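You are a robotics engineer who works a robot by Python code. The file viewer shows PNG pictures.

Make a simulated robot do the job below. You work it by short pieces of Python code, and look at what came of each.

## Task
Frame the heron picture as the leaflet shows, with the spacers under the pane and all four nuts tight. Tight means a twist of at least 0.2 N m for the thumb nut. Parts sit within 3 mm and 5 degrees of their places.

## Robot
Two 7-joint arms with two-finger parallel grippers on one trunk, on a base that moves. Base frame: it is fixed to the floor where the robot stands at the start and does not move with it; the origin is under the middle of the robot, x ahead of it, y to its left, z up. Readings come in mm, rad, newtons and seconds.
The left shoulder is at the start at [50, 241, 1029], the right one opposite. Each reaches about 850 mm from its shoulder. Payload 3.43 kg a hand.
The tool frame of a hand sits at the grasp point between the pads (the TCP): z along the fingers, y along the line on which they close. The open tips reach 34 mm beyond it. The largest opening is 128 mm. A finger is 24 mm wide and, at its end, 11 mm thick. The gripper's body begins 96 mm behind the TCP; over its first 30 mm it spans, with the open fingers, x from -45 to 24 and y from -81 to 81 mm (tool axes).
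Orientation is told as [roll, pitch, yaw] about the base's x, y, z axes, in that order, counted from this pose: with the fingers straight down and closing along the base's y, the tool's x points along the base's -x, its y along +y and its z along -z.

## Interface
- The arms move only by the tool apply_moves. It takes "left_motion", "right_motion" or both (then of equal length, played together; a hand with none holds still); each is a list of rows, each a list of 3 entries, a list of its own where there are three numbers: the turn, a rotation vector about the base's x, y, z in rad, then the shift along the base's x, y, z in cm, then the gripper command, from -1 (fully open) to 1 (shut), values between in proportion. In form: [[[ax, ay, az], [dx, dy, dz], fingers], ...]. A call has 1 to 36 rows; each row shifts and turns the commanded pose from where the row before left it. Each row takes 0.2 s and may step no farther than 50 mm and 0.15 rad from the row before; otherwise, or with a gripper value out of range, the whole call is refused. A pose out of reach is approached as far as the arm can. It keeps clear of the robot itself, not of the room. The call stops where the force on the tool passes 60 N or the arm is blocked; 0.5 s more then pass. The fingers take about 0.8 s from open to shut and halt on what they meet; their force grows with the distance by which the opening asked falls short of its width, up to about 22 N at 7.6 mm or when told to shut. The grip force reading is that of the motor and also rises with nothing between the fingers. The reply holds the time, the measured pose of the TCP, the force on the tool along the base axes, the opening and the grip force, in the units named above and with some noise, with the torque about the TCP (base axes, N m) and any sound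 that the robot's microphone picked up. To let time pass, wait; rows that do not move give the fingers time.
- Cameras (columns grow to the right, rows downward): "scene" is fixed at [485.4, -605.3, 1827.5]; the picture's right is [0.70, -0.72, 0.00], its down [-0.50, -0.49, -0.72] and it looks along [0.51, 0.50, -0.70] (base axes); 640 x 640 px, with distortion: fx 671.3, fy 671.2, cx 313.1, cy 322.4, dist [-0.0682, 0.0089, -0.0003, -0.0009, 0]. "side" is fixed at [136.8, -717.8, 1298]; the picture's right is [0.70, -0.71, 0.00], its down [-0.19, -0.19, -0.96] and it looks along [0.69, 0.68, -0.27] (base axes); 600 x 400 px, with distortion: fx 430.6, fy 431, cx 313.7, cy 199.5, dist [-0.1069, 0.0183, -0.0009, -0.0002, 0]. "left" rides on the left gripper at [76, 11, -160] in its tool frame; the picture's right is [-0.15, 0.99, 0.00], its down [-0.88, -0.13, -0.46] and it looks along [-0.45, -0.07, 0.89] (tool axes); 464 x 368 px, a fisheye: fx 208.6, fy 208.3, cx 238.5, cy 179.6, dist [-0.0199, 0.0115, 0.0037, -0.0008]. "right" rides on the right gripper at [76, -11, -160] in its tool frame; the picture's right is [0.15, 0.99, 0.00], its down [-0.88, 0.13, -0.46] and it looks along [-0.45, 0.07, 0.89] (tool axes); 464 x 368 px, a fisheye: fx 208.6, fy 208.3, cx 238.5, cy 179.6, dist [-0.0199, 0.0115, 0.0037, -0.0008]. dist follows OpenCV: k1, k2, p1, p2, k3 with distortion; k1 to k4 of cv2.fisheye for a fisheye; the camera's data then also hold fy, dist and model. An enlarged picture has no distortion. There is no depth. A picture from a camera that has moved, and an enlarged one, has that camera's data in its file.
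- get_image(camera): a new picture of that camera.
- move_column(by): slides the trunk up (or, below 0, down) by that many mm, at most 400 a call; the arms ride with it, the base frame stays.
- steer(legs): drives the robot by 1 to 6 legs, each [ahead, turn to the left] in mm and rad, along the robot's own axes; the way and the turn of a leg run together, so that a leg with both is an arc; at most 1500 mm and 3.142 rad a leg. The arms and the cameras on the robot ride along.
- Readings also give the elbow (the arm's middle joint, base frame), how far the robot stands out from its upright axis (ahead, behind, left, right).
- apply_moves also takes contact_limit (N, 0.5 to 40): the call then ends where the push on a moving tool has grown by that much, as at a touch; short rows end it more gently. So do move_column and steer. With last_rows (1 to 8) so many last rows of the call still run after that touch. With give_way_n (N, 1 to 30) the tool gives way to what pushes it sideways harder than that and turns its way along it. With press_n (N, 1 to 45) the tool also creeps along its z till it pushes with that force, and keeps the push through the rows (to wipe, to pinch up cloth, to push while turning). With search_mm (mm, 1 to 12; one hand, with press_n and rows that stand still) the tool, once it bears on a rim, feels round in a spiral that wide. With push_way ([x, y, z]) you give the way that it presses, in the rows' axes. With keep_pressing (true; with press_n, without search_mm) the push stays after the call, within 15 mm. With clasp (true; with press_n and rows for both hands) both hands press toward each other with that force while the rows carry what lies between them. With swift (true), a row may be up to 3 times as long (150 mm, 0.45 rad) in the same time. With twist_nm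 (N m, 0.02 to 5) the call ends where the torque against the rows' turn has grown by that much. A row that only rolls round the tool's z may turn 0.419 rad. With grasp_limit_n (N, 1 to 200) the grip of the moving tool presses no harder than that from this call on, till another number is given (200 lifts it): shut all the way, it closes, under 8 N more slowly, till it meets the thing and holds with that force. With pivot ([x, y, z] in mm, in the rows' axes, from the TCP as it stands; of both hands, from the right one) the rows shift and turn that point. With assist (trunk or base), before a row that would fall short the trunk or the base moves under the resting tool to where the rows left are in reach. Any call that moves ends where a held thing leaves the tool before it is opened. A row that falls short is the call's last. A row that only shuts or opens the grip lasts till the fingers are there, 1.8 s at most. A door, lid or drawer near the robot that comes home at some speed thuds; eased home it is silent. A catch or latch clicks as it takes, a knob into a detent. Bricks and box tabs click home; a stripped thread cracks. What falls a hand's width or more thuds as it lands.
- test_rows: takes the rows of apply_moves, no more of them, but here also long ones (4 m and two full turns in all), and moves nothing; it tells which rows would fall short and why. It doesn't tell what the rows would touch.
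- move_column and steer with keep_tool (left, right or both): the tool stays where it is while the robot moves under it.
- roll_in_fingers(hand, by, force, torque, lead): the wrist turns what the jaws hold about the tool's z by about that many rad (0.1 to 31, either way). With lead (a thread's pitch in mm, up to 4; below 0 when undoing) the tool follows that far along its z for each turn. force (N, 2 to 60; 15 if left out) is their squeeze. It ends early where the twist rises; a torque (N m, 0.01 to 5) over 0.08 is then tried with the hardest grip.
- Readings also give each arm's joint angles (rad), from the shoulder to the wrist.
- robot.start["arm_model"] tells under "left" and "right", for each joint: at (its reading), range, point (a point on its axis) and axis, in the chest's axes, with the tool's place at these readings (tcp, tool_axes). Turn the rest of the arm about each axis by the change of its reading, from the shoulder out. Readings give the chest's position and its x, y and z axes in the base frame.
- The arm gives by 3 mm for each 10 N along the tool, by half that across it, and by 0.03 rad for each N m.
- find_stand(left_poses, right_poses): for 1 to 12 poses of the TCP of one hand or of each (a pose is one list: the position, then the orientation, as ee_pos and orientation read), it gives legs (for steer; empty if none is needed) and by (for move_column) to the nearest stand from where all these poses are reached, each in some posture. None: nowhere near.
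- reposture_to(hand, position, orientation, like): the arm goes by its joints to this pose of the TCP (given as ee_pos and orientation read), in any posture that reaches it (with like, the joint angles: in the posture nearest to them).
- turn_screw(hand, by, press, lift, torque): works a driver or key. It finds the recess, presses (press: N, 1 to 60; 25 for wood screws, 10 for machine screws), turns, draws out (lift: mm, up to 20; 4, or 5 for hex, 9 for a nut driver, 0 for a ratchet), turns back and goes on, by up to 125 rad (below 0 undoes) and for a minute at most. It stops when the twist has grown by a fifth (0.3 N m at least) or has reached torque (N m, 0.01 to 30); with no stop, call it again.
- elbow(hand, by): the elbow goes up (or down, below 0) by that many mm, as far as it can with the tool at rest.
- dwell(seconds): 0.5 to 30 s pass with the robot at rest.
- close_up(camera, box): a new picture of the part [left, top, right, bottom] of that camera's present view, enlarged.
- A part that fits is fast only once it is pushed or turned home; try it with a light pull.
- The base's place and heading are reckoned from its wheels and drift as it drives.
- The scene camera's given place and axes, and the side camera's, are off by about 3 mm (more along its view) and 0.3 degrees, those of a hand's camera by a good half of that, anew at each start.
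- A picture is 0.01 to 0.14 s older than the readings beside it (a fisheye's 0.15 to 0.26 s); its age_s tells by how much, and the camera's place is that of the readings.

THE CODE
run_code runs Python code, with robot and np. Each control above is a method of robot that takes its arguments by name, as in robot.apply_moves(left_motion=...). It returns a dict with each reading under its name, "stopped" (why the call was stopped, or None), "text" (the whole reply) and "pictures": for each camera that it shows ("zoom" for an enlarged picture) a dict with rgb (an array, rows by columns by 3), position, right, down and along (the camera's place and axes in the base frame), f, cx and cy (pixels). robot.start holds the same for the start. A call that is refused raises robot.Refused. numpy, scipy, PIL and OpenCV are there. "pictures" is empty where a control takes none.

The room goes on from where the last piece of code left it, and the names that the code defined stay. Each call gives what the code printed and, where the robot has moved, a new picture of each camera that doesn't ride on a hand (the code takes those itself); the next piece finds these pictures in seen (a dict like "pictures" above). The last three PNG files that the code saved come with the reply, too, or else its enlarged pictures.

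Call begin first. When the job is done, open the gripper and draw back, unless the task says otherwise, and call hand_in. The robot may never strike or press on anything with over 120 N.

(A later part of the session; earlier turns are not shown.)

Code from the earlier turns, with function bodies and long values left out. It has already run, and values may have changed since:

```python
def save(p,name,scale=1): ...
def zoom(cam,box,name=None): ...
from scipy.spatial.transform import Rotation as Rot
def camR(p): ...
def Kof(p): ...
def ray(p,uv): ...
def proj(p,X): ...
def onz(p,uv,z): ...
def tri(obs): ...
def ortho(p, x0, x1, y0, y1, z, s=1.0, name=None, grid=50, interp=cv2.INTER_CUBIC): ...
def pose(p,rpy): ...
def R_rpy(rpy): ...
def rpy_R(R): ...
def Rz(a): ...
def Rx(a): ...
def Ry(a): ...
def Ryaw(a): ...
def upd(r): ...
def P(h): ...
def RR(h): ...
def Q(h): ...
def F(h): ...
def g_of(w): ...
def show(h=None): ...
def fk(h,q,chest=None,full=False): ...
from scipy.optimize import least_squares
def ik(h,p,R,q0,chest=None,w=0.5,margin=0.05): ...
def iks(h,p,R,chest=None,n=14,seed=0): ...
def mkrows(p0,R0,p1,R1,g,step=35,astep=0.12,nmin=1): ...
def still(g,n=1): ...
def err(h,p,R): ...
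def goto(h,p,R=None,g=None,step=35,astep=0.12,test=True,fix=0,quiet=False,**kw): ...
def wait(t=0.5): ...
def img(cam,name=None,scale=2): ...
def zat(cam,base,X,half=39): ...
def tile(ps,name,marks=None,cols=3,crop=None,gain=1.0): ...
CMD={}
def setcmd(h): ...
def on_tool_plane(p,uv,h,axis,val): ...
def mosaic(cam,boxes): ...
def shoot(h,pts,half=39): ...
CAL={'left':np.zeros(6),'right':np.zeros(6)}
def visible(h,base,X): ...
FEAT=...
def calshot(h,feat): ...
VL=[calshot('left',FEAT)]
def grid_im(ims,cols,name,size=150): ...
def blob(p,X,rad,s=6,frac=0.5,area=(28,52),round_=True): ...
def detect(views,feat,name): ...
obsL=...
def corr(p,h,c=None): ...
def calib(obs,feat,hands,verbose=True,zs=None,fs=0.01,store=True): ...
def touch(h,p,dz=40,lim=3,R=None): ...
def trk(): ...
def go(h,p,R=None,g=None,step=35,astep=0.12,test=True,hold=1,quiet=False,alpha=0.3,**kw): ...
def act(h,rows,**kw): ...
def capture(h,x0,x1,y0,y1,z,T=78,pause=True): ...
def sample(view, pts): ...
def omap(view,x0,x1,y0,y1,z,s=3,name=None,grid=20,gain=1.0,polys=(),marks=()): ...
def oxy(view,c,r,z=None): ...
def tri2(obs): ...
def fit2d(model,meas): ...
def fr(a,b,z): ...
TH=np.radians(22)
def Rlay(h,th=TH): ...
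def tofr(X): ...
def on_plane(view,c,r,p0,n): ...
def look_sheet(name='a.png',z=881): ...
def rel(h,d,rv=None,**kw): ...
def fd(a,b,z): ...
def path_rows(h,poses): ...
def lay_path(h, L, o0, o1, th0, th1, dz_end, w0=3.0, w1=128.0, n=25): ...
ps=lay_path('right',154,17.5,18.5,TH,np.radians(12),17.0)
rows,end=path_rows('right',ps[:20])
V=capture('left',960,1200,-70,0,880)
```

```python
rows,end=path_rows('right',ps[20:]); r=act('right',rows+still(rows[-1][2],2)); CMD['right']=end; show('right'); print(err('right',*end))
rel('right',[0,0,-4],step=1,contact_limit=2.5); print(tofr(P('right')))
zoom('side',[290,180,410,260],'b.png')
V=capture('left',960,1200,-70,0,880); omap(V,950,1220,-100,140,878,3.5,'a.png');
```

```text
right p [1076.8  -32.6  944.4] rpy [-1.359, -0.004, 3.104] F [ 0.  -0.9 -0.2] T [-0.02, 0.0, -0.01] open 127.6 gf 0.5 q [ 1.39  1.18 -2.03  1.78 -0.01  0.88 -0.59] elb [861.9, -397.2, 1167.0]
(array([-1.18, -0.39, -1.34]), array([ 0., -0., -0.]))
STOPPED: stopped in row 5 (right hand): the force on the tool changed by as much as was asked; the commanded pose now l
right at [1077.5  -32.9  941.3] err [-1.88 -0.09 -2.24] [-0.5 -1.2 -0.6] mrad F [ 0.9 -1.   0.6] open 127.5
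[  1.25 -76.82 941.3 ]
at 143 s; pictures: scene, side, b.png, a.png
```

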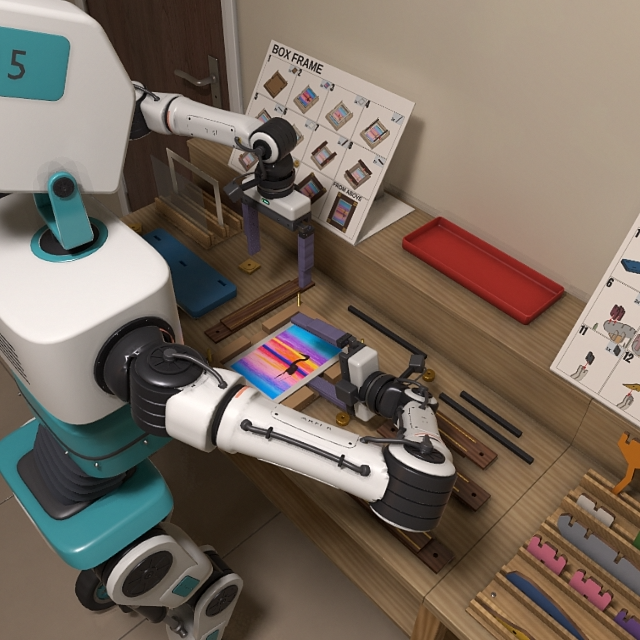

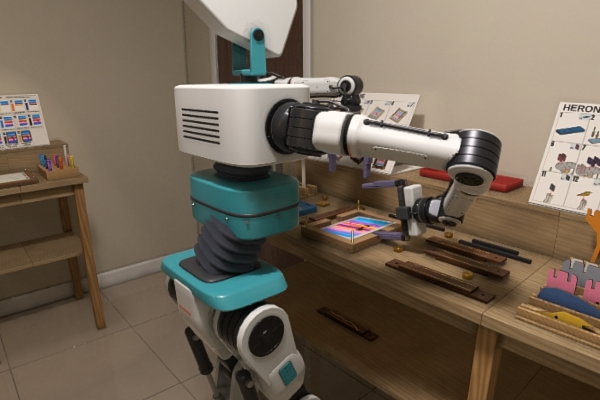

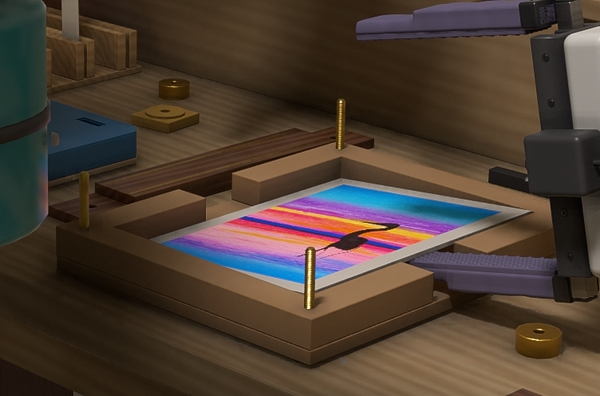

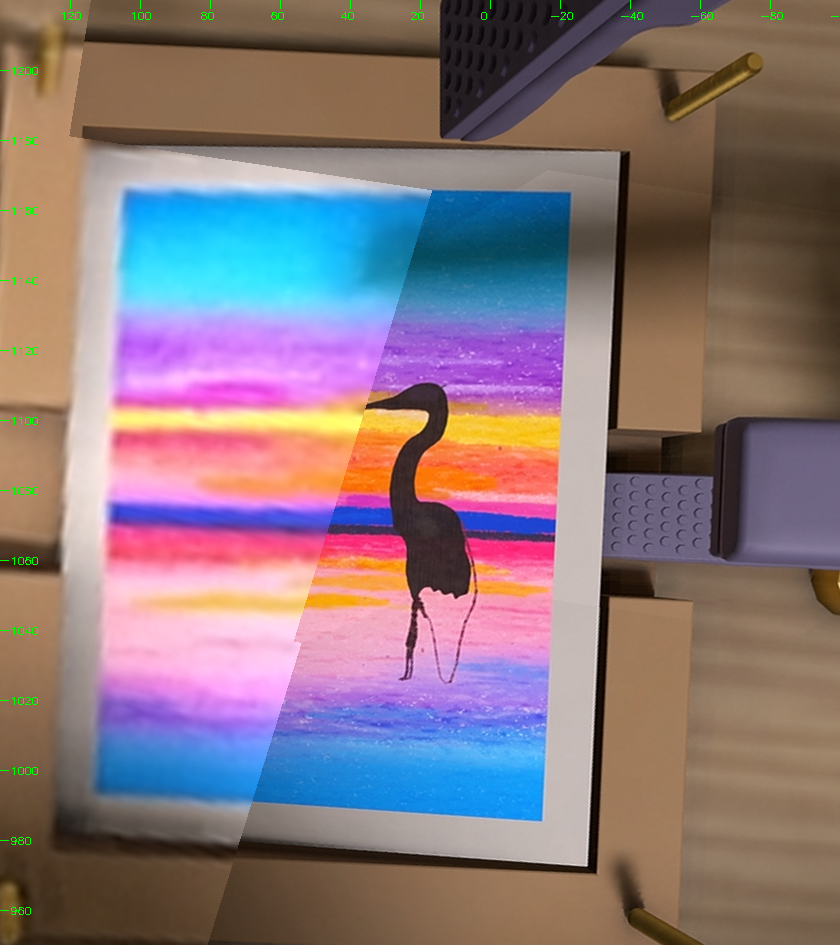

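```python
rel('right',fd(0,-26,0.8),step=1.5,contact_limit=4)
zoom('side',[290,180,410,260],'b.png')
rel('right',fd(0,-12,12),step=5,contact_limit=4)
V=capture('left',960,1200,-70,130,863); omap(V,950,1220,-100,160,863,3.5,'a.png');
```

```text
right at [1074.8  -58.4  941.2] err [ 1.5  -0.47  0.9 ] [-2.   0.1  3. ] mrad F [0.5 1.9 1.3] open 127.4
right at [1074.   -70.8  953.7] err [ 1.75 -0.06  0.4 ] [ 0.9 -2.   1. ] mrad F [ 0.3  0.5 -0.2] open 127.7
at 149 s; pictures: scene, side, b.png, a.png
```

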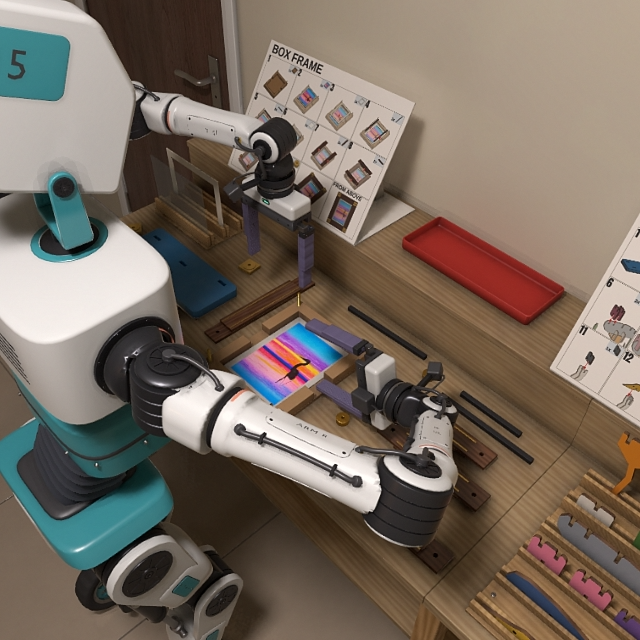

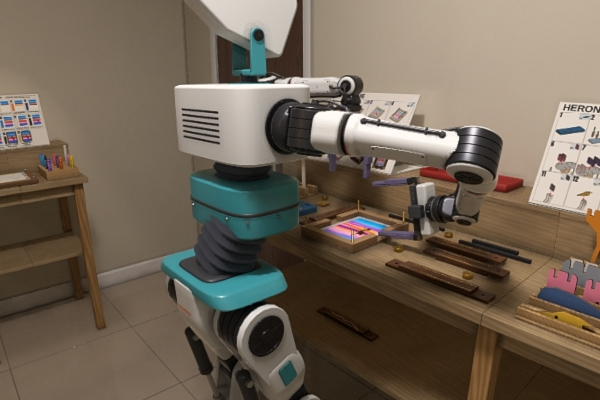

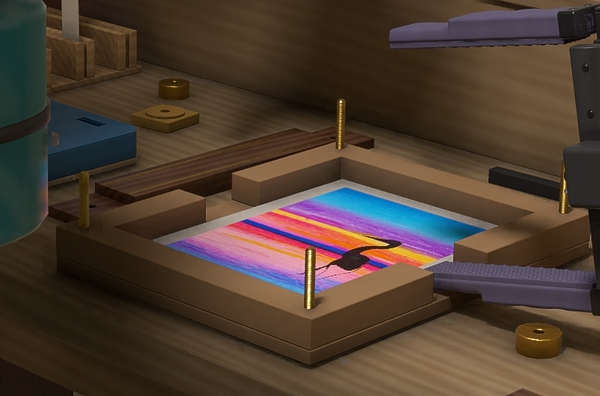

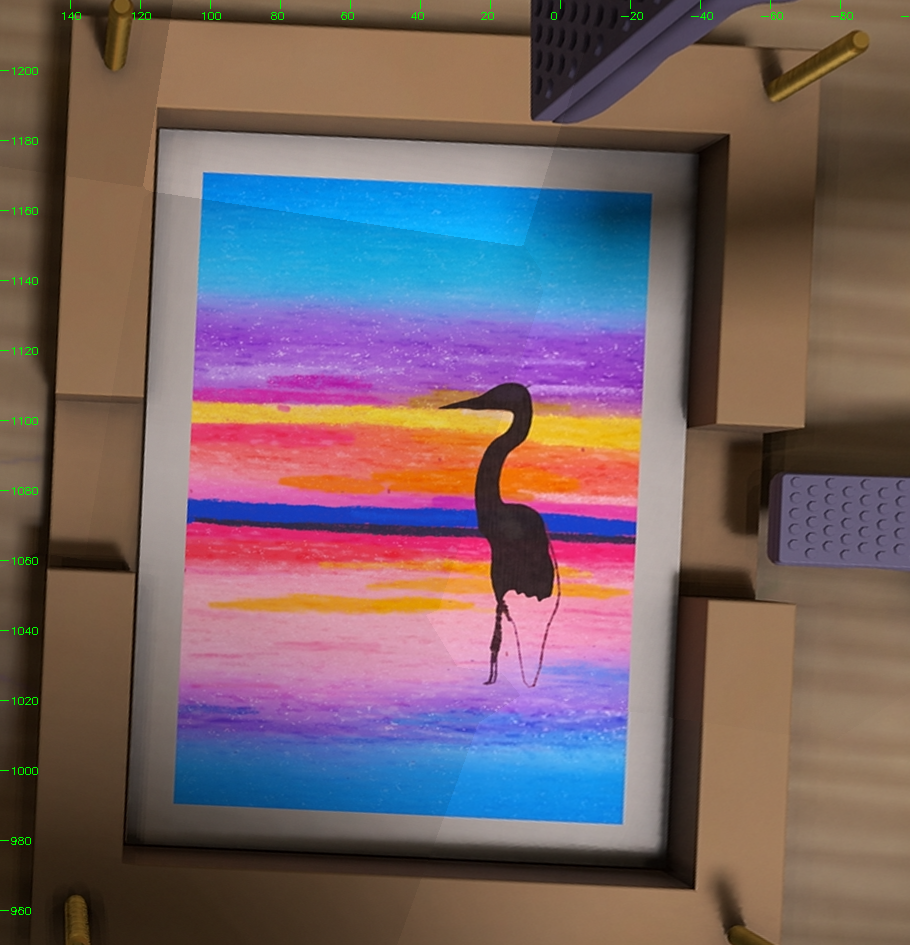

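```python
go('left',[1130,380,1100],Ryaw(np.pi/2))
rel('right',fd(0,-40,80))
go('right',[1080,-150,1020],Ryaw(-np.pi))
FEAT.pop('tri');FEAT.update({'sbA2':[1167,-358,857],'sbB':[1098,-213,857],'sbB2':[1090,-393,857],'nutC':[1245,-172,857],'nutD':[1030,-340,857],'lbL':[1044,204,851]})
VR=[]
FR={k:v for k,v in FEAT.items() if k not in('plA','plB','lbL')}
for p,yaw in [([1060,-200,1000],-3.14),([1100,-230,1030],-4.0),([1110,-290,990],-4.7),([1090,-250,1050],-2.4),([1110,-180,1000],-1.57),([1160,-200,1020],-0.8),([1190,-250,1000],-0.2)]:
    a0=rpy_R(CMD['right'][1])[2]
    go('right',p,Ryaw(yaw),quiet=True); VR.append(calshot('right',FR)); print(P('right'),Q('right'),list(VR[-1]['z']))
obsR=detect(VR,FR,'a.png')
```

```text
left at [1129.9  380.1 1100.1] err [ 0.1 -0.1 -0.1] [ 0.   0.  -6.2] mrad F [0.3 0.  0. ] open 127.3
right at [1072.7 -111.  1032.7] err [1.2  0.18 1.4 ] [ 2.8 -4.1 -0. ] mrad F [ 0.1 -0.1  0.3] open 127.7
right at [1078.1 -149.7 1019.2] err [ 1.9 -0.3  0.8] [3.  1.  5.6] mrad F [ 0.5  0.1 -0.4] open 127.7
[1057.5 -200.7  997.1] [ 2.09  1.23 -2.04  2.13 -1.42  1.51  0.81] ['sbA', 'lbR', 'nutB', 'sbA2', 'sbB', 'sbB2', 'nutD']
[1100.8 -229.5 1030.7] [ 2.13  1.17 -2.03  1.91 -1.35  1.56  1.51] ['sbA', 'lbR', 'nutB', 'sbA2', 'sbB', 'sbB2', 'nutC', 'nutD']
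[1109.8 -290.6  990.8] [ 2.07  1.26 -2.09  1.81 -1.44  1.49  2.02] ['sbA', 'lbR', 'sbA2', 'sbB', 'sbB2', 'nutC', 'nutD']
[1089.  -248.7 1049.8] [ 2.16  1.23 -1.98  1.91 -1.34  1.65 -0.13] ['sbA', 'lbR', 'nutB', 'sbA2', 'sbB', 'sbB2', 'nutC', 'nutD']
[1109.4 -179.4  999.3] [ 2.01  1.06 -1.98  1.95 -1.38  1.48 -0.78] ['sbA', 'lbR', 'nutB', 'sbB', 'nutC', 'nutD']
[1161.1 -200.6 1019.8] [ 1.95  0.97 -1.9   1.7  -1.36  1.53 -1.69] ['sbA', 'lbR', 'nutB', 'sbA2', 'sbB', 'sbB2', 'nutC', 'nutD']
[1189.3 -252.  1002.1] [ 1.89  0.98 -1.9   1.52 -1.4   1.51 -2.48] ['sbA', 'nutB', 'sbA2', 'sbB', 'sbB2', 'nutC', 'nutD']
at 175 s; pictures: scene, side, a.png
```

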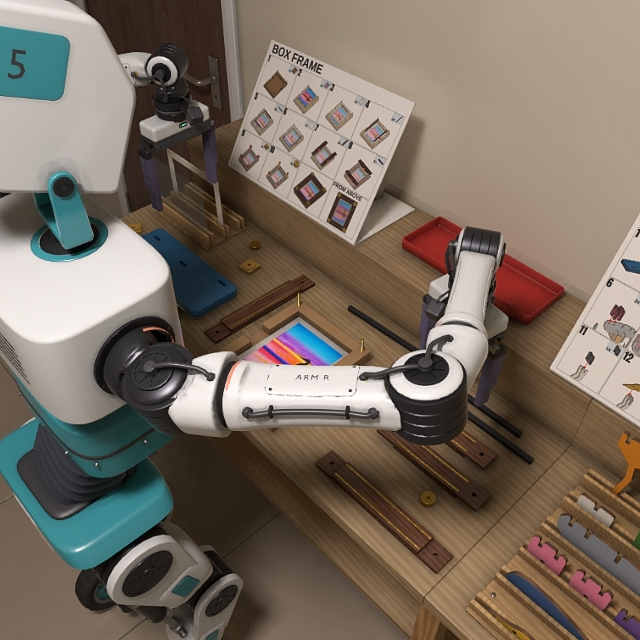

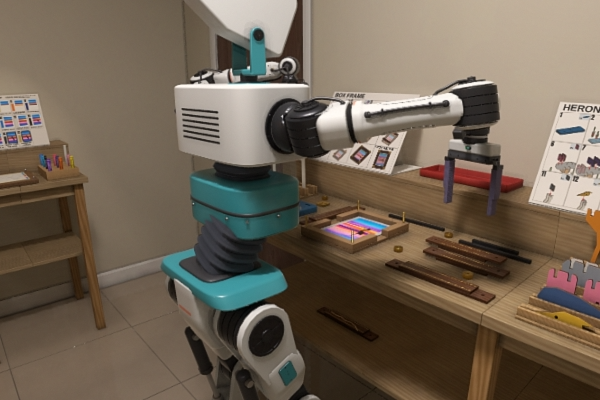

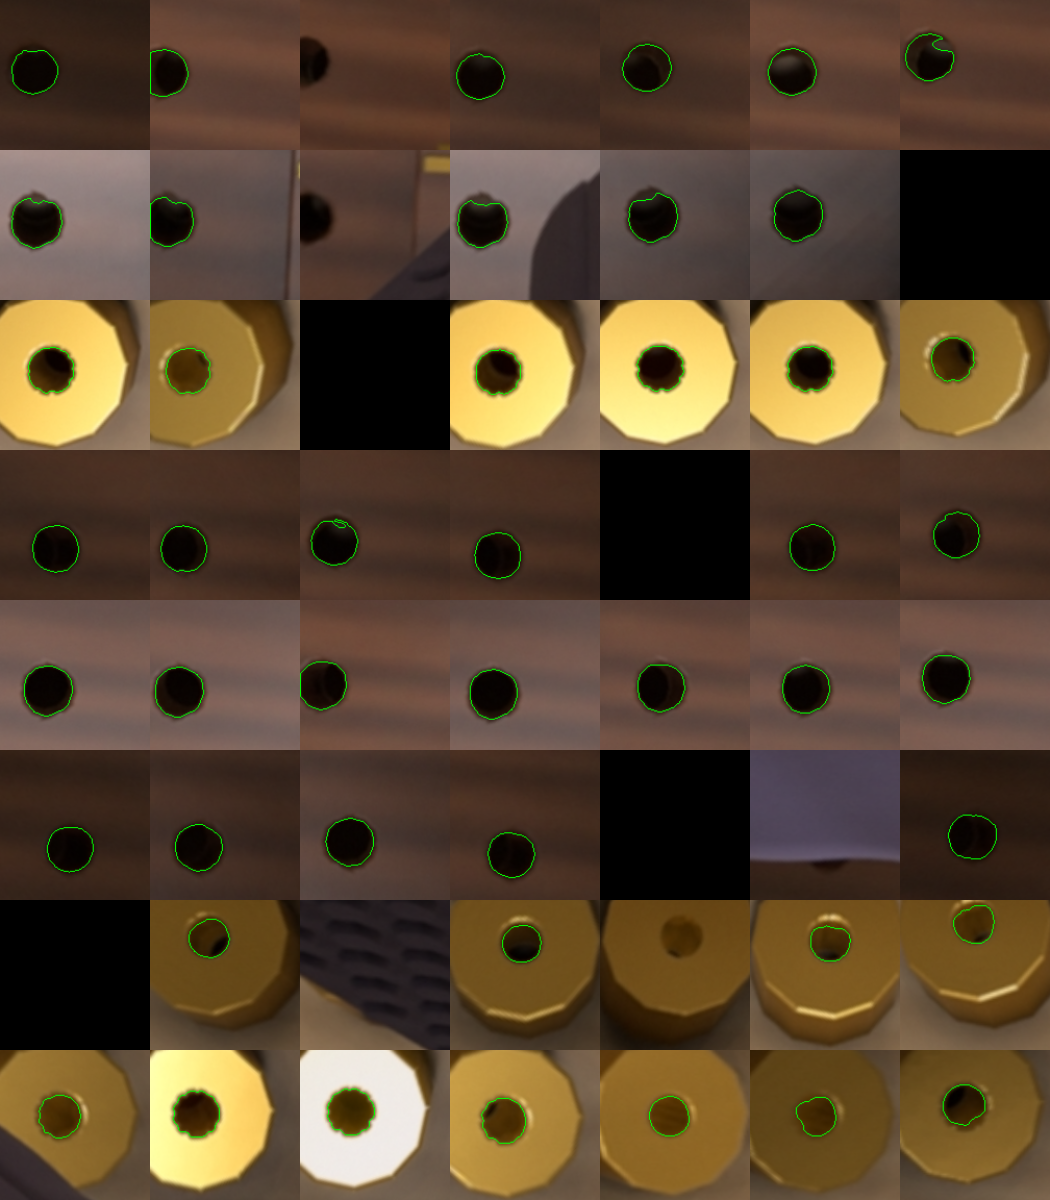

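```python
CAL['right']=np.zeros(7)
for it in range(2):
    obsR=detect(VR,FR,'a.png'); calib(obsR,FR,['right'],it==1,fs=0.002)
print(FEAT)
```

```text
right [-1.06 -0.29 -1.38] [-0.98  5.38  1.04  0.71]
sbA [1172.22 -171.5   863.67]
lbR [ 973.69 -175.45  857.15]
nutB [1056.63 -124.36  859.95]
sbA2 [1163.24 -351.92  862.98]
sbB [1096.57 -208.12  863.48]
sbB2 [1087.77 -388.7   863.51]
nutC [1249.79 -171.6   861.16]
nutD [1032.59 -336.62  859.83]
rms 0.46929149880298243
right [-0.62 -0.07 -1.2 ] [0.24 3.88 1.52 1.15]
sbA [1172.35 -171.46  863.37]
lbR [ 973.49 -175.29  856.62]
nutB [1056.71 -124.25  859.72]
sbA2 [1163.17 -352.    862.52]
sbB [1096.59 -208.08  863.09]
sbB2 [1087.58 -388.77  862.94]
nutC [1250.04 -171.72  861.41]
nutD [1032.43 -336.56  859.42]
rms 0.4565490397403424
[(0, 'sbA', -0.8, 0.1), (1, 'sbA', 0.0, -0.4), (2, 'sbA', 0.1, 0.3), (3, 'sbA', 0.2, 0.2), (4, 'sbA', -0.0, -0.1), (5, 'sbA', 0.6, 0.8), (6, 'sbA', -0.2, -0.8), (0, 'lbR', -0.5, 0.2), (1, 'lbR', -0.1, -0.3), (2, 'lbR', -0.7, -0.1), (3, 'lbR', 0.1, 0.7), (4, 'lbR', -0.4, 0.0), (5, 'lbR', 0.1, 0.0), (0, 'nutB', -0.6, 0.1), (1, 'nutB', -0.1, -0.4), (3, 'nutB', 0.1, 0.5), (4, 'nutB', -0.1, 0.0), (5, 'nutB', 0.5, 0.4), (6, 'nutB', 0.0, -0.5), (0, 'sbA2', -1.2, 0.3), (1, 'sbA2', 0.6, -0.6), (2, 'sbA2', -0.1, 0.3), (3, 'sbA2', 0.4, 0.1), (5, 'sbA2', 0.2, 0.7), (6, 'sbA2', 0.3, -1.0), (0, 'sbB', -0.7, 0.2), (1, 'sbB', 0.1, -0.5), (2, 'sbB', -0.2, 0.0), (3, 'sbB', 0.2, 0.4), (4, 'sbB', -0.1, -0.0), (5, 'sbB', 0.4, 0.6), (6, 'sbB', 0.2, -0.7), (0, 'sbB2', -0.9, -0.1), (1, 'sbB2', 0.5, -0.6), (2, 'sbB2', -0.2, 0.5), (3, 'sbB2', 0.8, 0.2), (6, 'sbB2', 0.1, -0.7), (1, 'nutC', -0.3, -0.4), (3, 'nutC', 0.1, 0.1), (4, 'nutC', -0.1, 0.1), (6, 'nutC', 0.4, -1.0), (0, 'nutD', -0.9, -0.0), (1, 'nutD', 0.3, -0.4), (2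, 'nutD', -0.4, 0.2), (3, 'nutD', 0.4, 0.3), (4, 'nutD', -0.1, -0.1), (5, 'nutD', 0.2, 0.4), (6, 'nutD', 0.1, -1.3)]
{'plA': array([1230.3 ,  318.29,  860.14]), 'plB': array([988.87, 339.3 , 854.25]), 'sbA': array([1172.09, -178.03,  856.59]), 'lbR': array([ 968.98, -181.14,  848.96]), 'nutB': array([1054.66, -127.5 ,  855.98]), 'sbA2': [1167, -358, 857], 'sbB': [1098, -213, 857], 'sbB2': [1090, -393, 857], 'nutC': [1245, -172, 857], 'nutD': [1030, -340, 857], 'lbL': [1044, 204, 851]}
at 175 s; pictures: a.png
```

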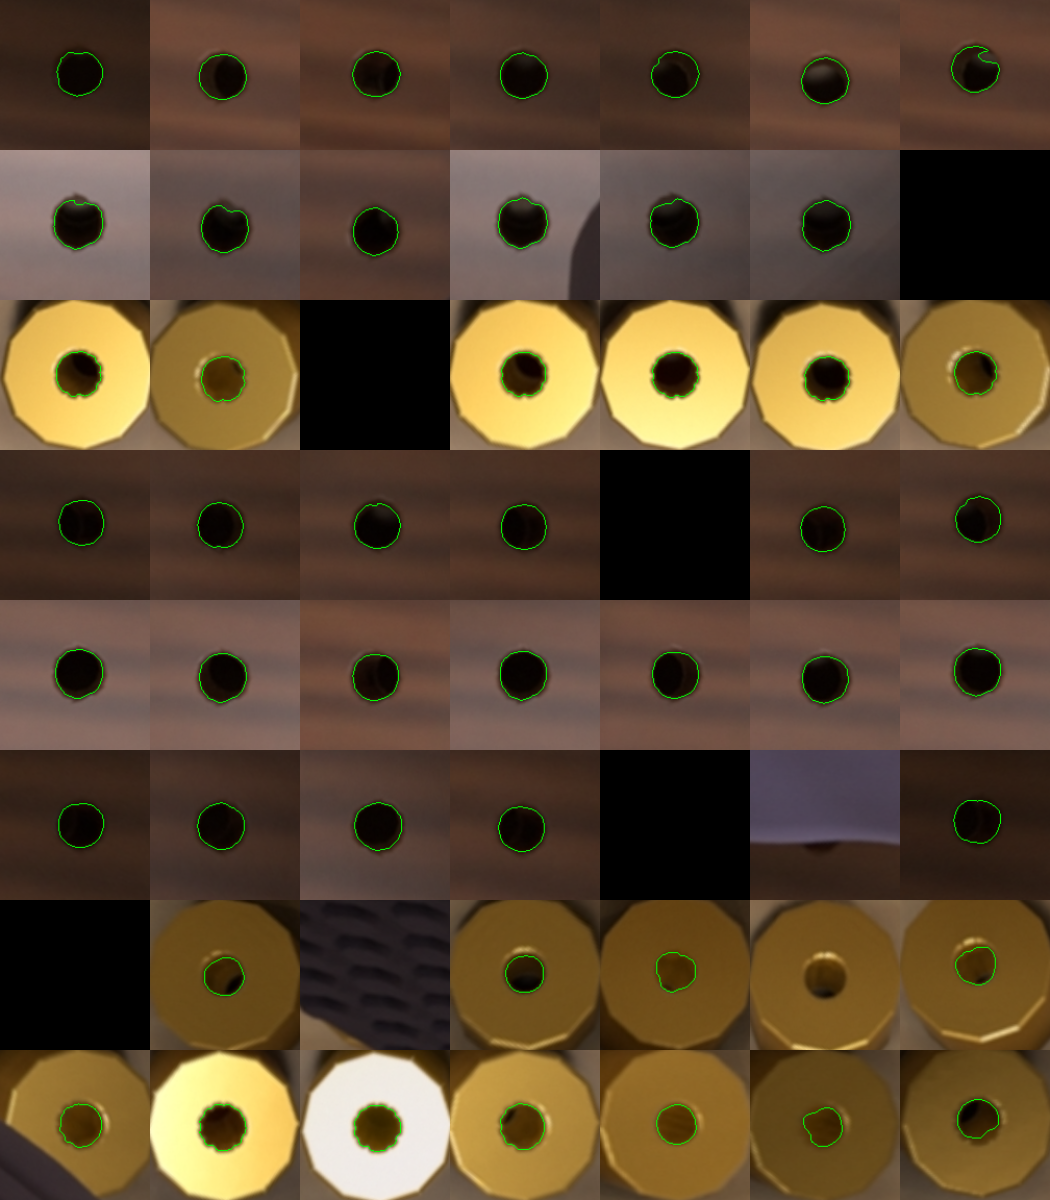

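```python
def orth(C):
    U,_,Vt=np.linalg.svd(C);return U@Vt
MOUNT={}
for h,VV in (('left',VL),('right',VR)):
    t=np.array([v['R'].T@(v['base']['position']-v['p']) for v in VV]); Rm=Rot.from_matrix([v['R'].T@orth(camR(v['base'])) for v in VV]).mean().as_matrix()
    MOUNT[h]=(np.array([76,11 if h=='left' else -11,-159.5]),Rm); print(h,t.mean(0),t.std(0))
def fuse(p,h,tp,tR):
    q=dict(p);t,Rm=MOUNT[h]
    q['position']=0.5*(np.array(p['position'])+tp+tR@t)
    C=orth(orth(camR(p))+tR@Rm);q['right'],q['down'],q['along']=C.T
    return q
ALLF=dict(FR);ALLF.update({'tri':np.array([1146,40.2,860.]),'plA':FEAT['plA'],'plB':FEAT['plB']})
obsA=obsL+obsR;views=VL+VR
def vid(v): return [i for i,w in enumerate(views) if w is v][0]
keys=list(ALLF);FZ=[fuse(o[0]['z'][o[1]],o[0]['h'],o[0]['p'],o[0]['R']) for o in obsA];VI=[vid(o[0]) for o in obsA]
def f(x):
    c={'left':x[:7],'right':x[7:14]};Xs=x[14:14+3*len(keys)].reshape(-1,3);N=x[14+3*len(keys):].reshape(-1,6);res=[]
    for o,pz,i in zip(obsA,FZ,VI):
        h=o[0]['h'];p=corr(pz,h,c[h]+np.r_[N[i],0]);X=Xs[keys.index(o[1])]
        res+=list((proj(p,X)-o[2])/p['f']*((X-p['position'])@p['along'])/0.15)
    for h in c: res+=list(c[h][:3]/1.8)+list(c[h][3:6]/0.0035)+[c[h][6]/0.002]
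    res+=list((N/[.5,.5,.5,.0008,.0008,.0008]).ravel())
    res.append((Xs[keys.index('tri')][2]-860.3)/0.7);res.append((Xs[keys.index('plA')][2]-Xs[keys.index('plB')][2])/0.3)
    return np.array(res)
x0=np.r_[CAL['left'],CAL['right'],np.array([ALLF[k] for k in keys]).ravel(),np.zeros(6*len(views))]
s=least_squares(f,x0,loss='soft_l1',f_scale=1.5,x_scale='jac',max_nfev=30);x=s.x
print('left',x[:3],x[3:7]*1000,'right',x[7:10],x[10:14]*1000)
for k,X in zip(keys,x[14:14+3*len(keys)].reshape(-1,3)): print(k,X)
N=x[14+3*len(keys):].reshape(-1,6);print(N*[1,1,1,1000,1000,1000]);print('rms',np.sqrt((s.fun[:2*len(obsA)]**2).mean())*0.15)
```

```text
left [  75.95   11.46 -159.25] [1.05 1.25 0.93]
right [  76.06  -11.62 -159.23] [0.82 0.49 0.47]
left [ 1.76 -2.64 -0.55] [-1.06  1.17  1.19 -0.49] right [-0.19  0.13  0.04] [ 2.08  2.28 -0.44  1.51]
sbA [1172.23 -171.94  863.03]
lbR [ 973.96 -176.03  856.09]
nutB [1056.88 -125.02  859.67]
sbA2 [1163.28 -351.73  862.87]
sbB [1096.76 -208.55  863.02]
sbB2 [1087.85 -388.52  862.74]
nutC [1250.18 -172.16  860.01]
nutD [1033.16 -336.52  859.75]
tri [1146.21   40.25  860.36]
plA [1228.43  317.1   860.23]
plB [989.97 332.21 860.21]
[[ 0.03  0.46  0.91 -0.67  0.22 -0.18]
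 [-0.06  0.15 -0.06 -0.09 -0.07  0.19]
 [ 0.05 -0.24 -0.37  0.35 -0.01 -0.2 ]
 [ 0.1  -0.07 -0.02  0.06  0.08  0.04]
 [-0.21  0.13 -0.19 -0.12 -2.21  6.45]
 [ 0.45  0.11 -0.03 -0.14  0.67 -0.21]
 [-0.02 -0.14 -0.09  0.04  0.19 -0.17]
 [-0.17 -0.62  0.1   0.5   0.13 -0.7 ]
 [-0.27 -0.04 -0.25 -0.02 -0.13 -0.03]
 [ 0.1  -0.37  0.03  0.33 -0.22  0.63]
 [-0.03  0.06  0.54  0.02 -0.17  0.21]
 [ 0.46  0.34 -0.18 -0.26  0.69 -0.28]
 [-0.5   0.36 -0.04 -0.24 -0.3  -0.52]
 [-0.01  0.21 -0.57 -0.04  0.05  0.17]
 [ 0.21 -0.71  0.55  0.32  0.27 -0.18]]
rms 0.06300835716323691
at 175 s; pictures: none, as the robot has not moved
```

```python
CAL['left']=x[:7].copy();CAL['right']=x[7:14].copy()
def fc(p,h): return corr(fuse(p,h,P(h),RR(h)),h)
def capture(h,x0,x1,y0,y1,z,T=78,pause=True,pts=None):
    if pause: wait(0.8)
    base=img(h); b=fc(base,h)
    if pts is None:
        X,Y=np.meshgrid(np.linspace(x0,x1,25),np.linspace(y0,y1,25))
        uv=proj(b,np.c_[X.ravel(),Y.ravel(),np.full(X.size,z)])
        uv=uv[(np.hypot(uv[:,0]-238,uv[:,1]-180)<228)&(uv[:,1]<245)&(uv[:,1]>0)&(uv[:,0]>0)&(uv[:,0]<464)]
        S=int(T*0.8); u0,v0=uv.min(0); cells=sorted({(int((u-u0)//S),int((v-v0)//S)) for u,v in uv}); cen=[(u0+(i+.5)*S,v0+(j+.5)*S) for i,j in cells]
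    else: cen=[proj(b,X) for X in pts]
    tiles=[]
    for u,v in cen:
        u=min(max(u,T/2),464-T/2);v=min(max(v,T/2),368-T/2)
        try:
            t=zoom(h,[int(u-T/2),int(v-T/2),int(u-T/2)+T,int(v-T/2)+T])
            for k in('position','right','down','along'): t[k]=b[k]
            t['f']*=1+CAL[h][6]; tiles.append(t)
        except robot.Refused as e: print('zoom refused',e)
    return dict(h=h,base=b,tiles=tiles,p=P(h),R=RR(h))
def cap(h,pts,**kw): return capture(h,0,0,0,0,0,pts=[np.array(p,float) for p in pts],**kw)
go('right',[1080,-200,1050],Ryaw(-1.57),quiet=True)
RY=-0.05
MP=[[1277,646,1007],[1265,442,1007],[1231,648,1007],[1220,444,1007]]
go('left',[1160,560,1075],Ryaw(np.pi/2+RY))
M1=cap('left',MP)
go('left',[1290,560,1075],Ryaw(np.pi/2+RY))
M2=cap('left',MP)
tile(M1['tiles']+M2['tiles'],'a.png',MP,cols=4,gain=1.2); save(M2['base'],'b.png',2)
```

```text
left at [1158.4  559.6 1074.8] err [1.6 0.4 0.2] [-0.1 -2.  -6.2] mrad F [-0.8 -0.2  0.5] open 127.3
left at [1290.7  561.1 1075. ] err [-0.7 -1.1  0. ] [-2.3 -4.9  1.8] mrad F [ 0.9 -0.4  0.2] open 127.3
at 183 s; pictures: scene, side, a.png, b.png
```

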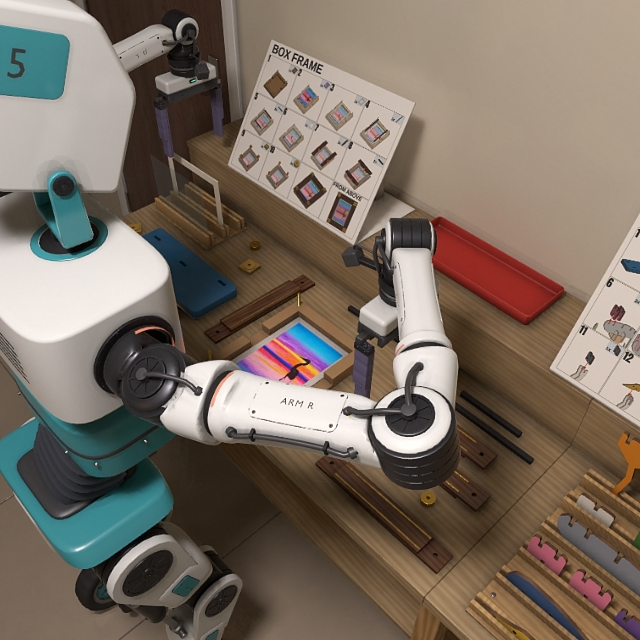

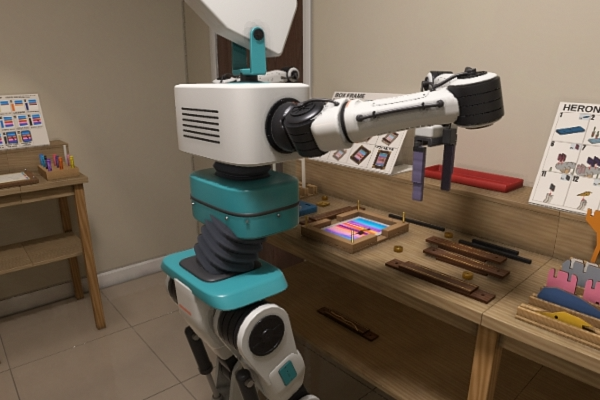

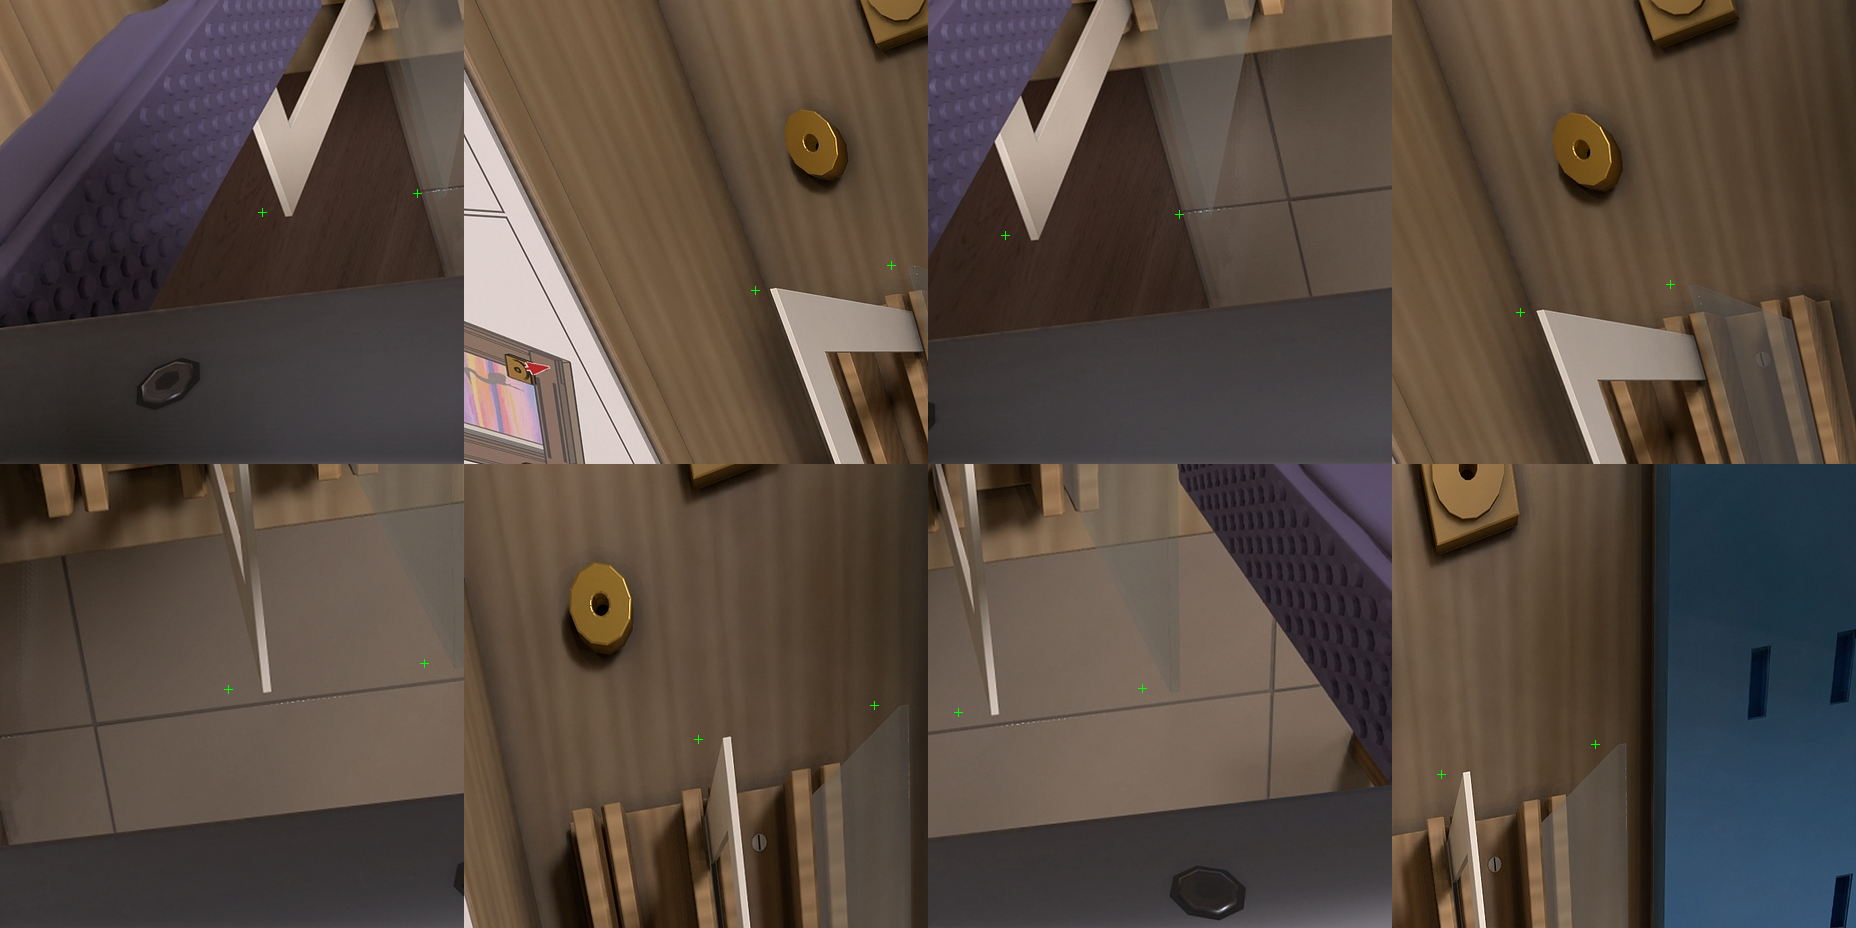

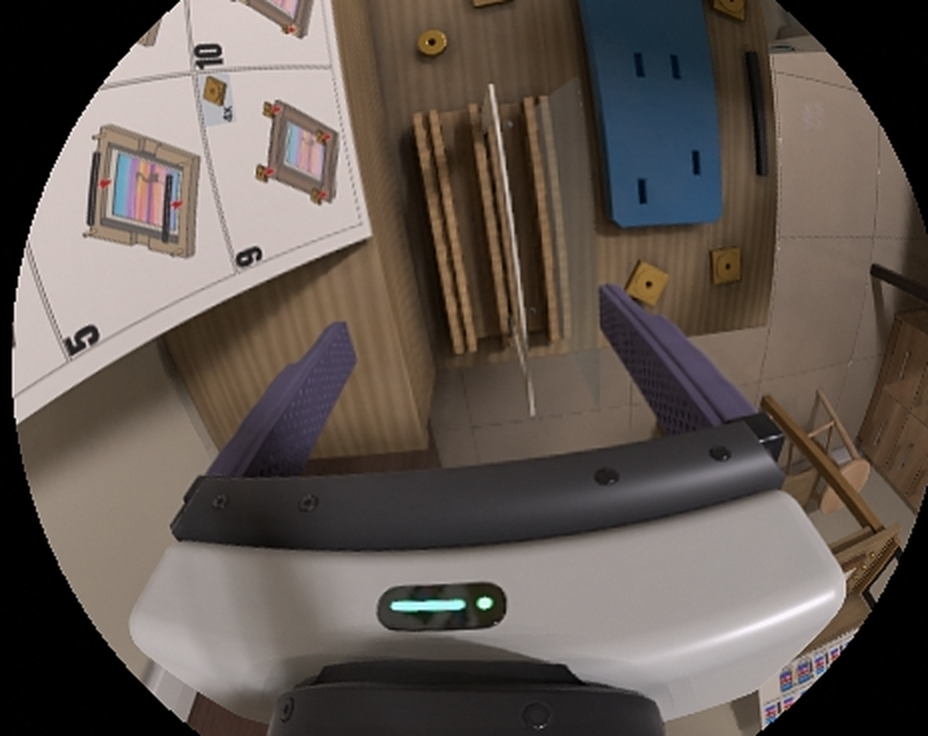

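```python
def tt(Va_,Vb_,i,a,b): return tri([(Va_['tiles'][i],(a[0]%464,a[1]%464)),(Vb_['tiles'][i],(b[0]%464,b[1]%464))])
mL=tt(M1,M2,0,(289,216),(267,692));mR=tt(M1,M2,1,(774,289),(727,737));pL=tt(M1,M2,2,(1210,218),(1175,691));pR=tt(M1,M2,3,(1693,286),(1622,744))
print(mL,mR,pL,pR,np.linalg.norm(mL[0]-mR[0]),np.linalg.norm(pL[0]-pR[0]))
print('nutA',tt(M1,M2,1,(811,143),(600,604)))
d=mL[0]-mR[0];RY=np.arctan2(d[1],d[0])-np.pi/2;mid=(mL[0]+mR[0])/2;print(RY,mid)
Rg=Ryaw(np.pi/2+RY)
go('left',[mid[0],mid[1],1060],Rg,g=g_of(26),hold=3)
go('left',[mid[0],mid[1],mid[2]+34-15],Rg,step=8,contact_limit=3)
V=cap('left',[P('left')+[0,0,-25]],T=90); tile(V['tiles'],'a.png',gain=1.3)
```

```text
(array([1268.1 ,  646.66, 1009.89]), [0.1, 0.1]) (array([1257.7 ,  443.47, 1009.3 ]), [0.08, 0.08]) (array([1223.17,  650.09, 1007.84]), [0.09, 0.09]) (array([1213.08,  445.92, 1009.14]), [0.02, 0.02]) 203.45518860572344 204.42976333627476
nutA (array([1288.08,  365.82,  861.54]), [0.09, 0.09])
-0.05113710497774049 [1262.9   545.07 1009.6 ]
left at [1260.5  544.8 1060.3] err [ 2.4   0.27 -0.3 ] [-2.7  5.1  0.7] mrad F [ 0.6 -0.9  0. ] open 26.5
left at [1262.8  542.1 1029. ] err [ 0.1   2.97 -0.4 ] [-2.7  5.1  0.7] mrad F [ 1.4 -0.1 -0.6] open 26.5
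at 187 s; pictures: scene, side, a.png
```

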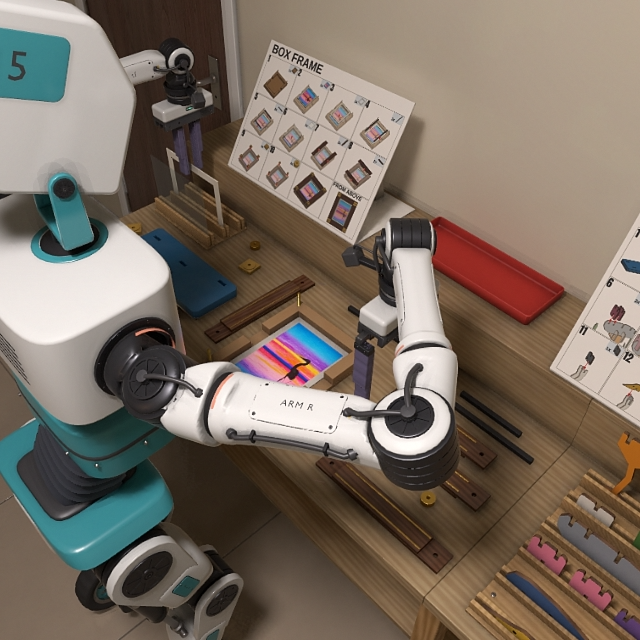

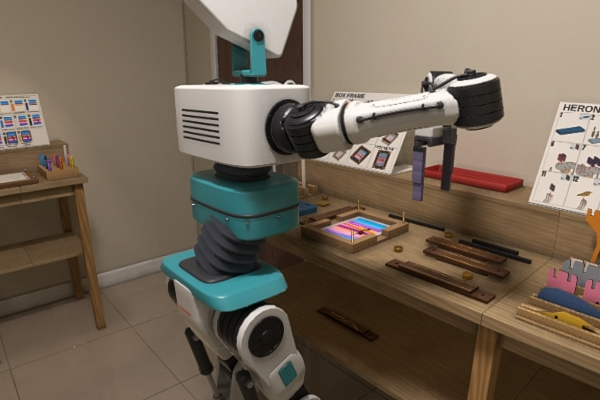

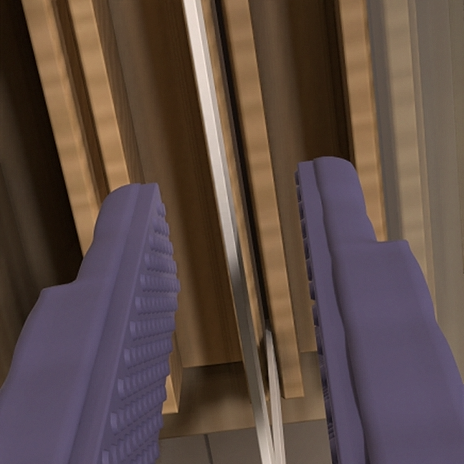

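```python
t=V['tiles'][0]
for uv in [(160,184),(300,162)]: print(on_tool_plane(t,uv,'left',0,12))
for uv in [(183,0),(197,0),(255,463),(265,463)]: print(on_tool_plane(t,uv,'left',2,P('left')[2]-1009.5))
go('left',[mid[0],mid[1],mid[2]+34-15],Rg)
act('left',still(g_of(12))+still(1.,4)); show('left'); mat_grip=(P('left'),CMD['left'])
rel('left',[0,0,45],step=10,contact_limit=6)
go('left',[mid[0],mid[1],1195],step=25); wait(1); show('left')
```

```text
[ 12.   -12.73  29.27]
[12.   14.62 30.56]
[47.03 -1.52 19.7 ]
[46.68  0.82 19.7 ]
[-48.87  -2.98  19.7 ]
[-49.18  -0.89  19.7 ]
left at [1262.7  545.  1029.2] err [ 0.2   0.07 -0.6 ] [ 4.9 -1.3  0.7] mrad F [-0.6  0.3  0.1] open 26.5
left p [1263.3  544.4 1028.3] rpy [-0.005, 0.005, 1.519] F [ 1.1 -0.4 -0.3] T [-0.03, -0.21, 0.0] open 0.9 gf 21.8 q [ 1.81  0.93 -1.75  1.13 -1.45  1.64 -1.38] elb [966.1, 595.5, 1241.6]
left at [1264.8  544.8 1073.2] err [-1.96  0.25  0.58] [ 3.6  1.1 -1.5] mrad F [ 0.2 -0.3 -0.3] open 1.1
left at [1263.   545.7 1193.1] err [-0.1  -0.63  1.9 ] [ 3.6  1.1 -1.5] mrad F [-0.7 -0.8 -0.6] open 1.1
left p [1262.9  545.7 1192.7] rpy [-0.001, 0.005, 1.521] F [-0.4  0.1  0.4] T [0.01, 0.0, 0.0] open 1.1 gf 21.7 q [ 2.06  0.72 -1.69  0.76 -1.46  1.97 -1.54] elb [986.0, 545.8, 1311.9]
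at 194 s; pictures: scene, side
```

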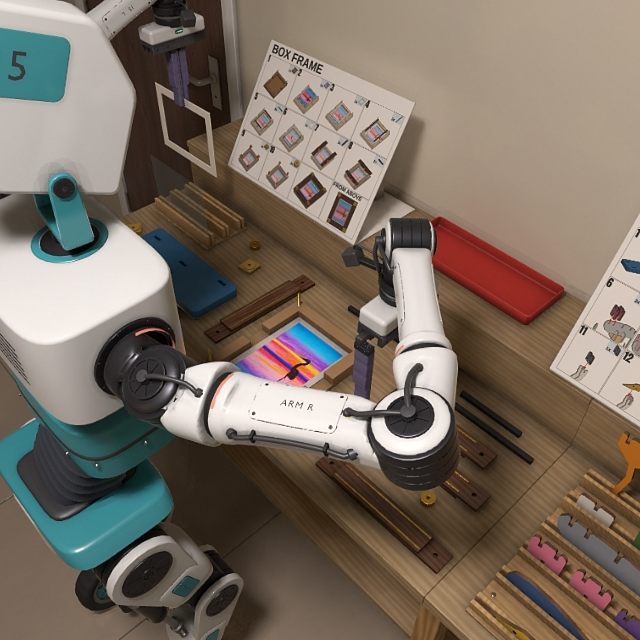

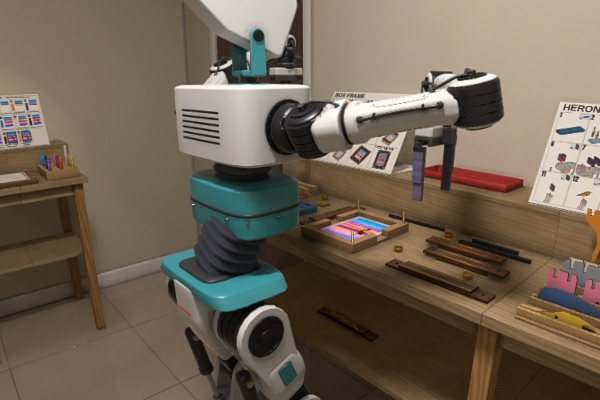

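```python
for o in iks('left',fr(0,82,930),Rlay('left'))[:4]: print(o)
go('left',[1100,380,1170],Ryaw(np.pi*0.8),step=25)
go('left',fr(0,220,1090),Rlay('left',np.radians(50)),step=25,astep=0.1)
go('left',fr(0,86,962),Rlay('left'),step=20,astep=0.08); show('left')
go('right',[1150,-40,1050],Ryaw(-0.1))
Vc=capture('right',960,1200,-50,150,910)
omap(Vc,935,1235,-85,205,900,3,'a.png');
```

```text
(0.5766599123207425, array([ 0.61,  0.83, -0.99,  1.94, -1.22,  0.77,  0.48]), array([ 906.13,  579.34, 1022.66]))
(0.5766135596185733, array([ 0.62,  0.83, -1.  ,  1.94, -1.21,  0.76,  0.47]), array([ 907.29,  580.22, 1024.7 ]))
(0.5765805172628069, array([ 1.01,  0.92, -1.48,  1.94, -0.86,  0.53,  0.25]), array([ 943.52,  594.85, 1090.05]))
(0.576544758105197, array([ 0.95,  0.91, -1.41,  1.94, -0.92,  0.56,  0.29]), array([ 938.62,  594.26, 1081.  ]))
left at [1100.4  380.3 1167.9] err [-0.4 -0.3  2.1] [-2.5 -6.8  0.3] mrad F [ 0.3  0.3 -0.1] open 1.1
left at [1090.8  264.5 1091.1] err [-0.84 -0.83 -1.1 ] [ 5.8 -1.3  0.4] mrad F [0.1 0.  0. ] open 1.1
left at [1085.   129.2  963.7] err [-1.23  0.61 -1.7 ] [4.2 0.8 3.4] mrad F [ 0.1  0.1 -0.1] open 1.1
left p [1085.   129.2  963.7] rpy [1.191, 0.001, 3.092] F [ 0.1  0.1 -0.1] T [0.03, 0.01, -0.01] open 1.1 gf 22.0 q [ 1.28  0.95 -1.72  1.98 -0.61  0.46  0.12] elb [955.8, 603.0, 1140.0]
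right at [1149.5  -39.2 1050.4] err [ 0.5 -0.8 -0.4] [ 1.6 -4.2  1. ] mrad F [ 0.4 -0.2 -0.2] open 127.7
at 205 s; pictures: scene, side, a.png
```

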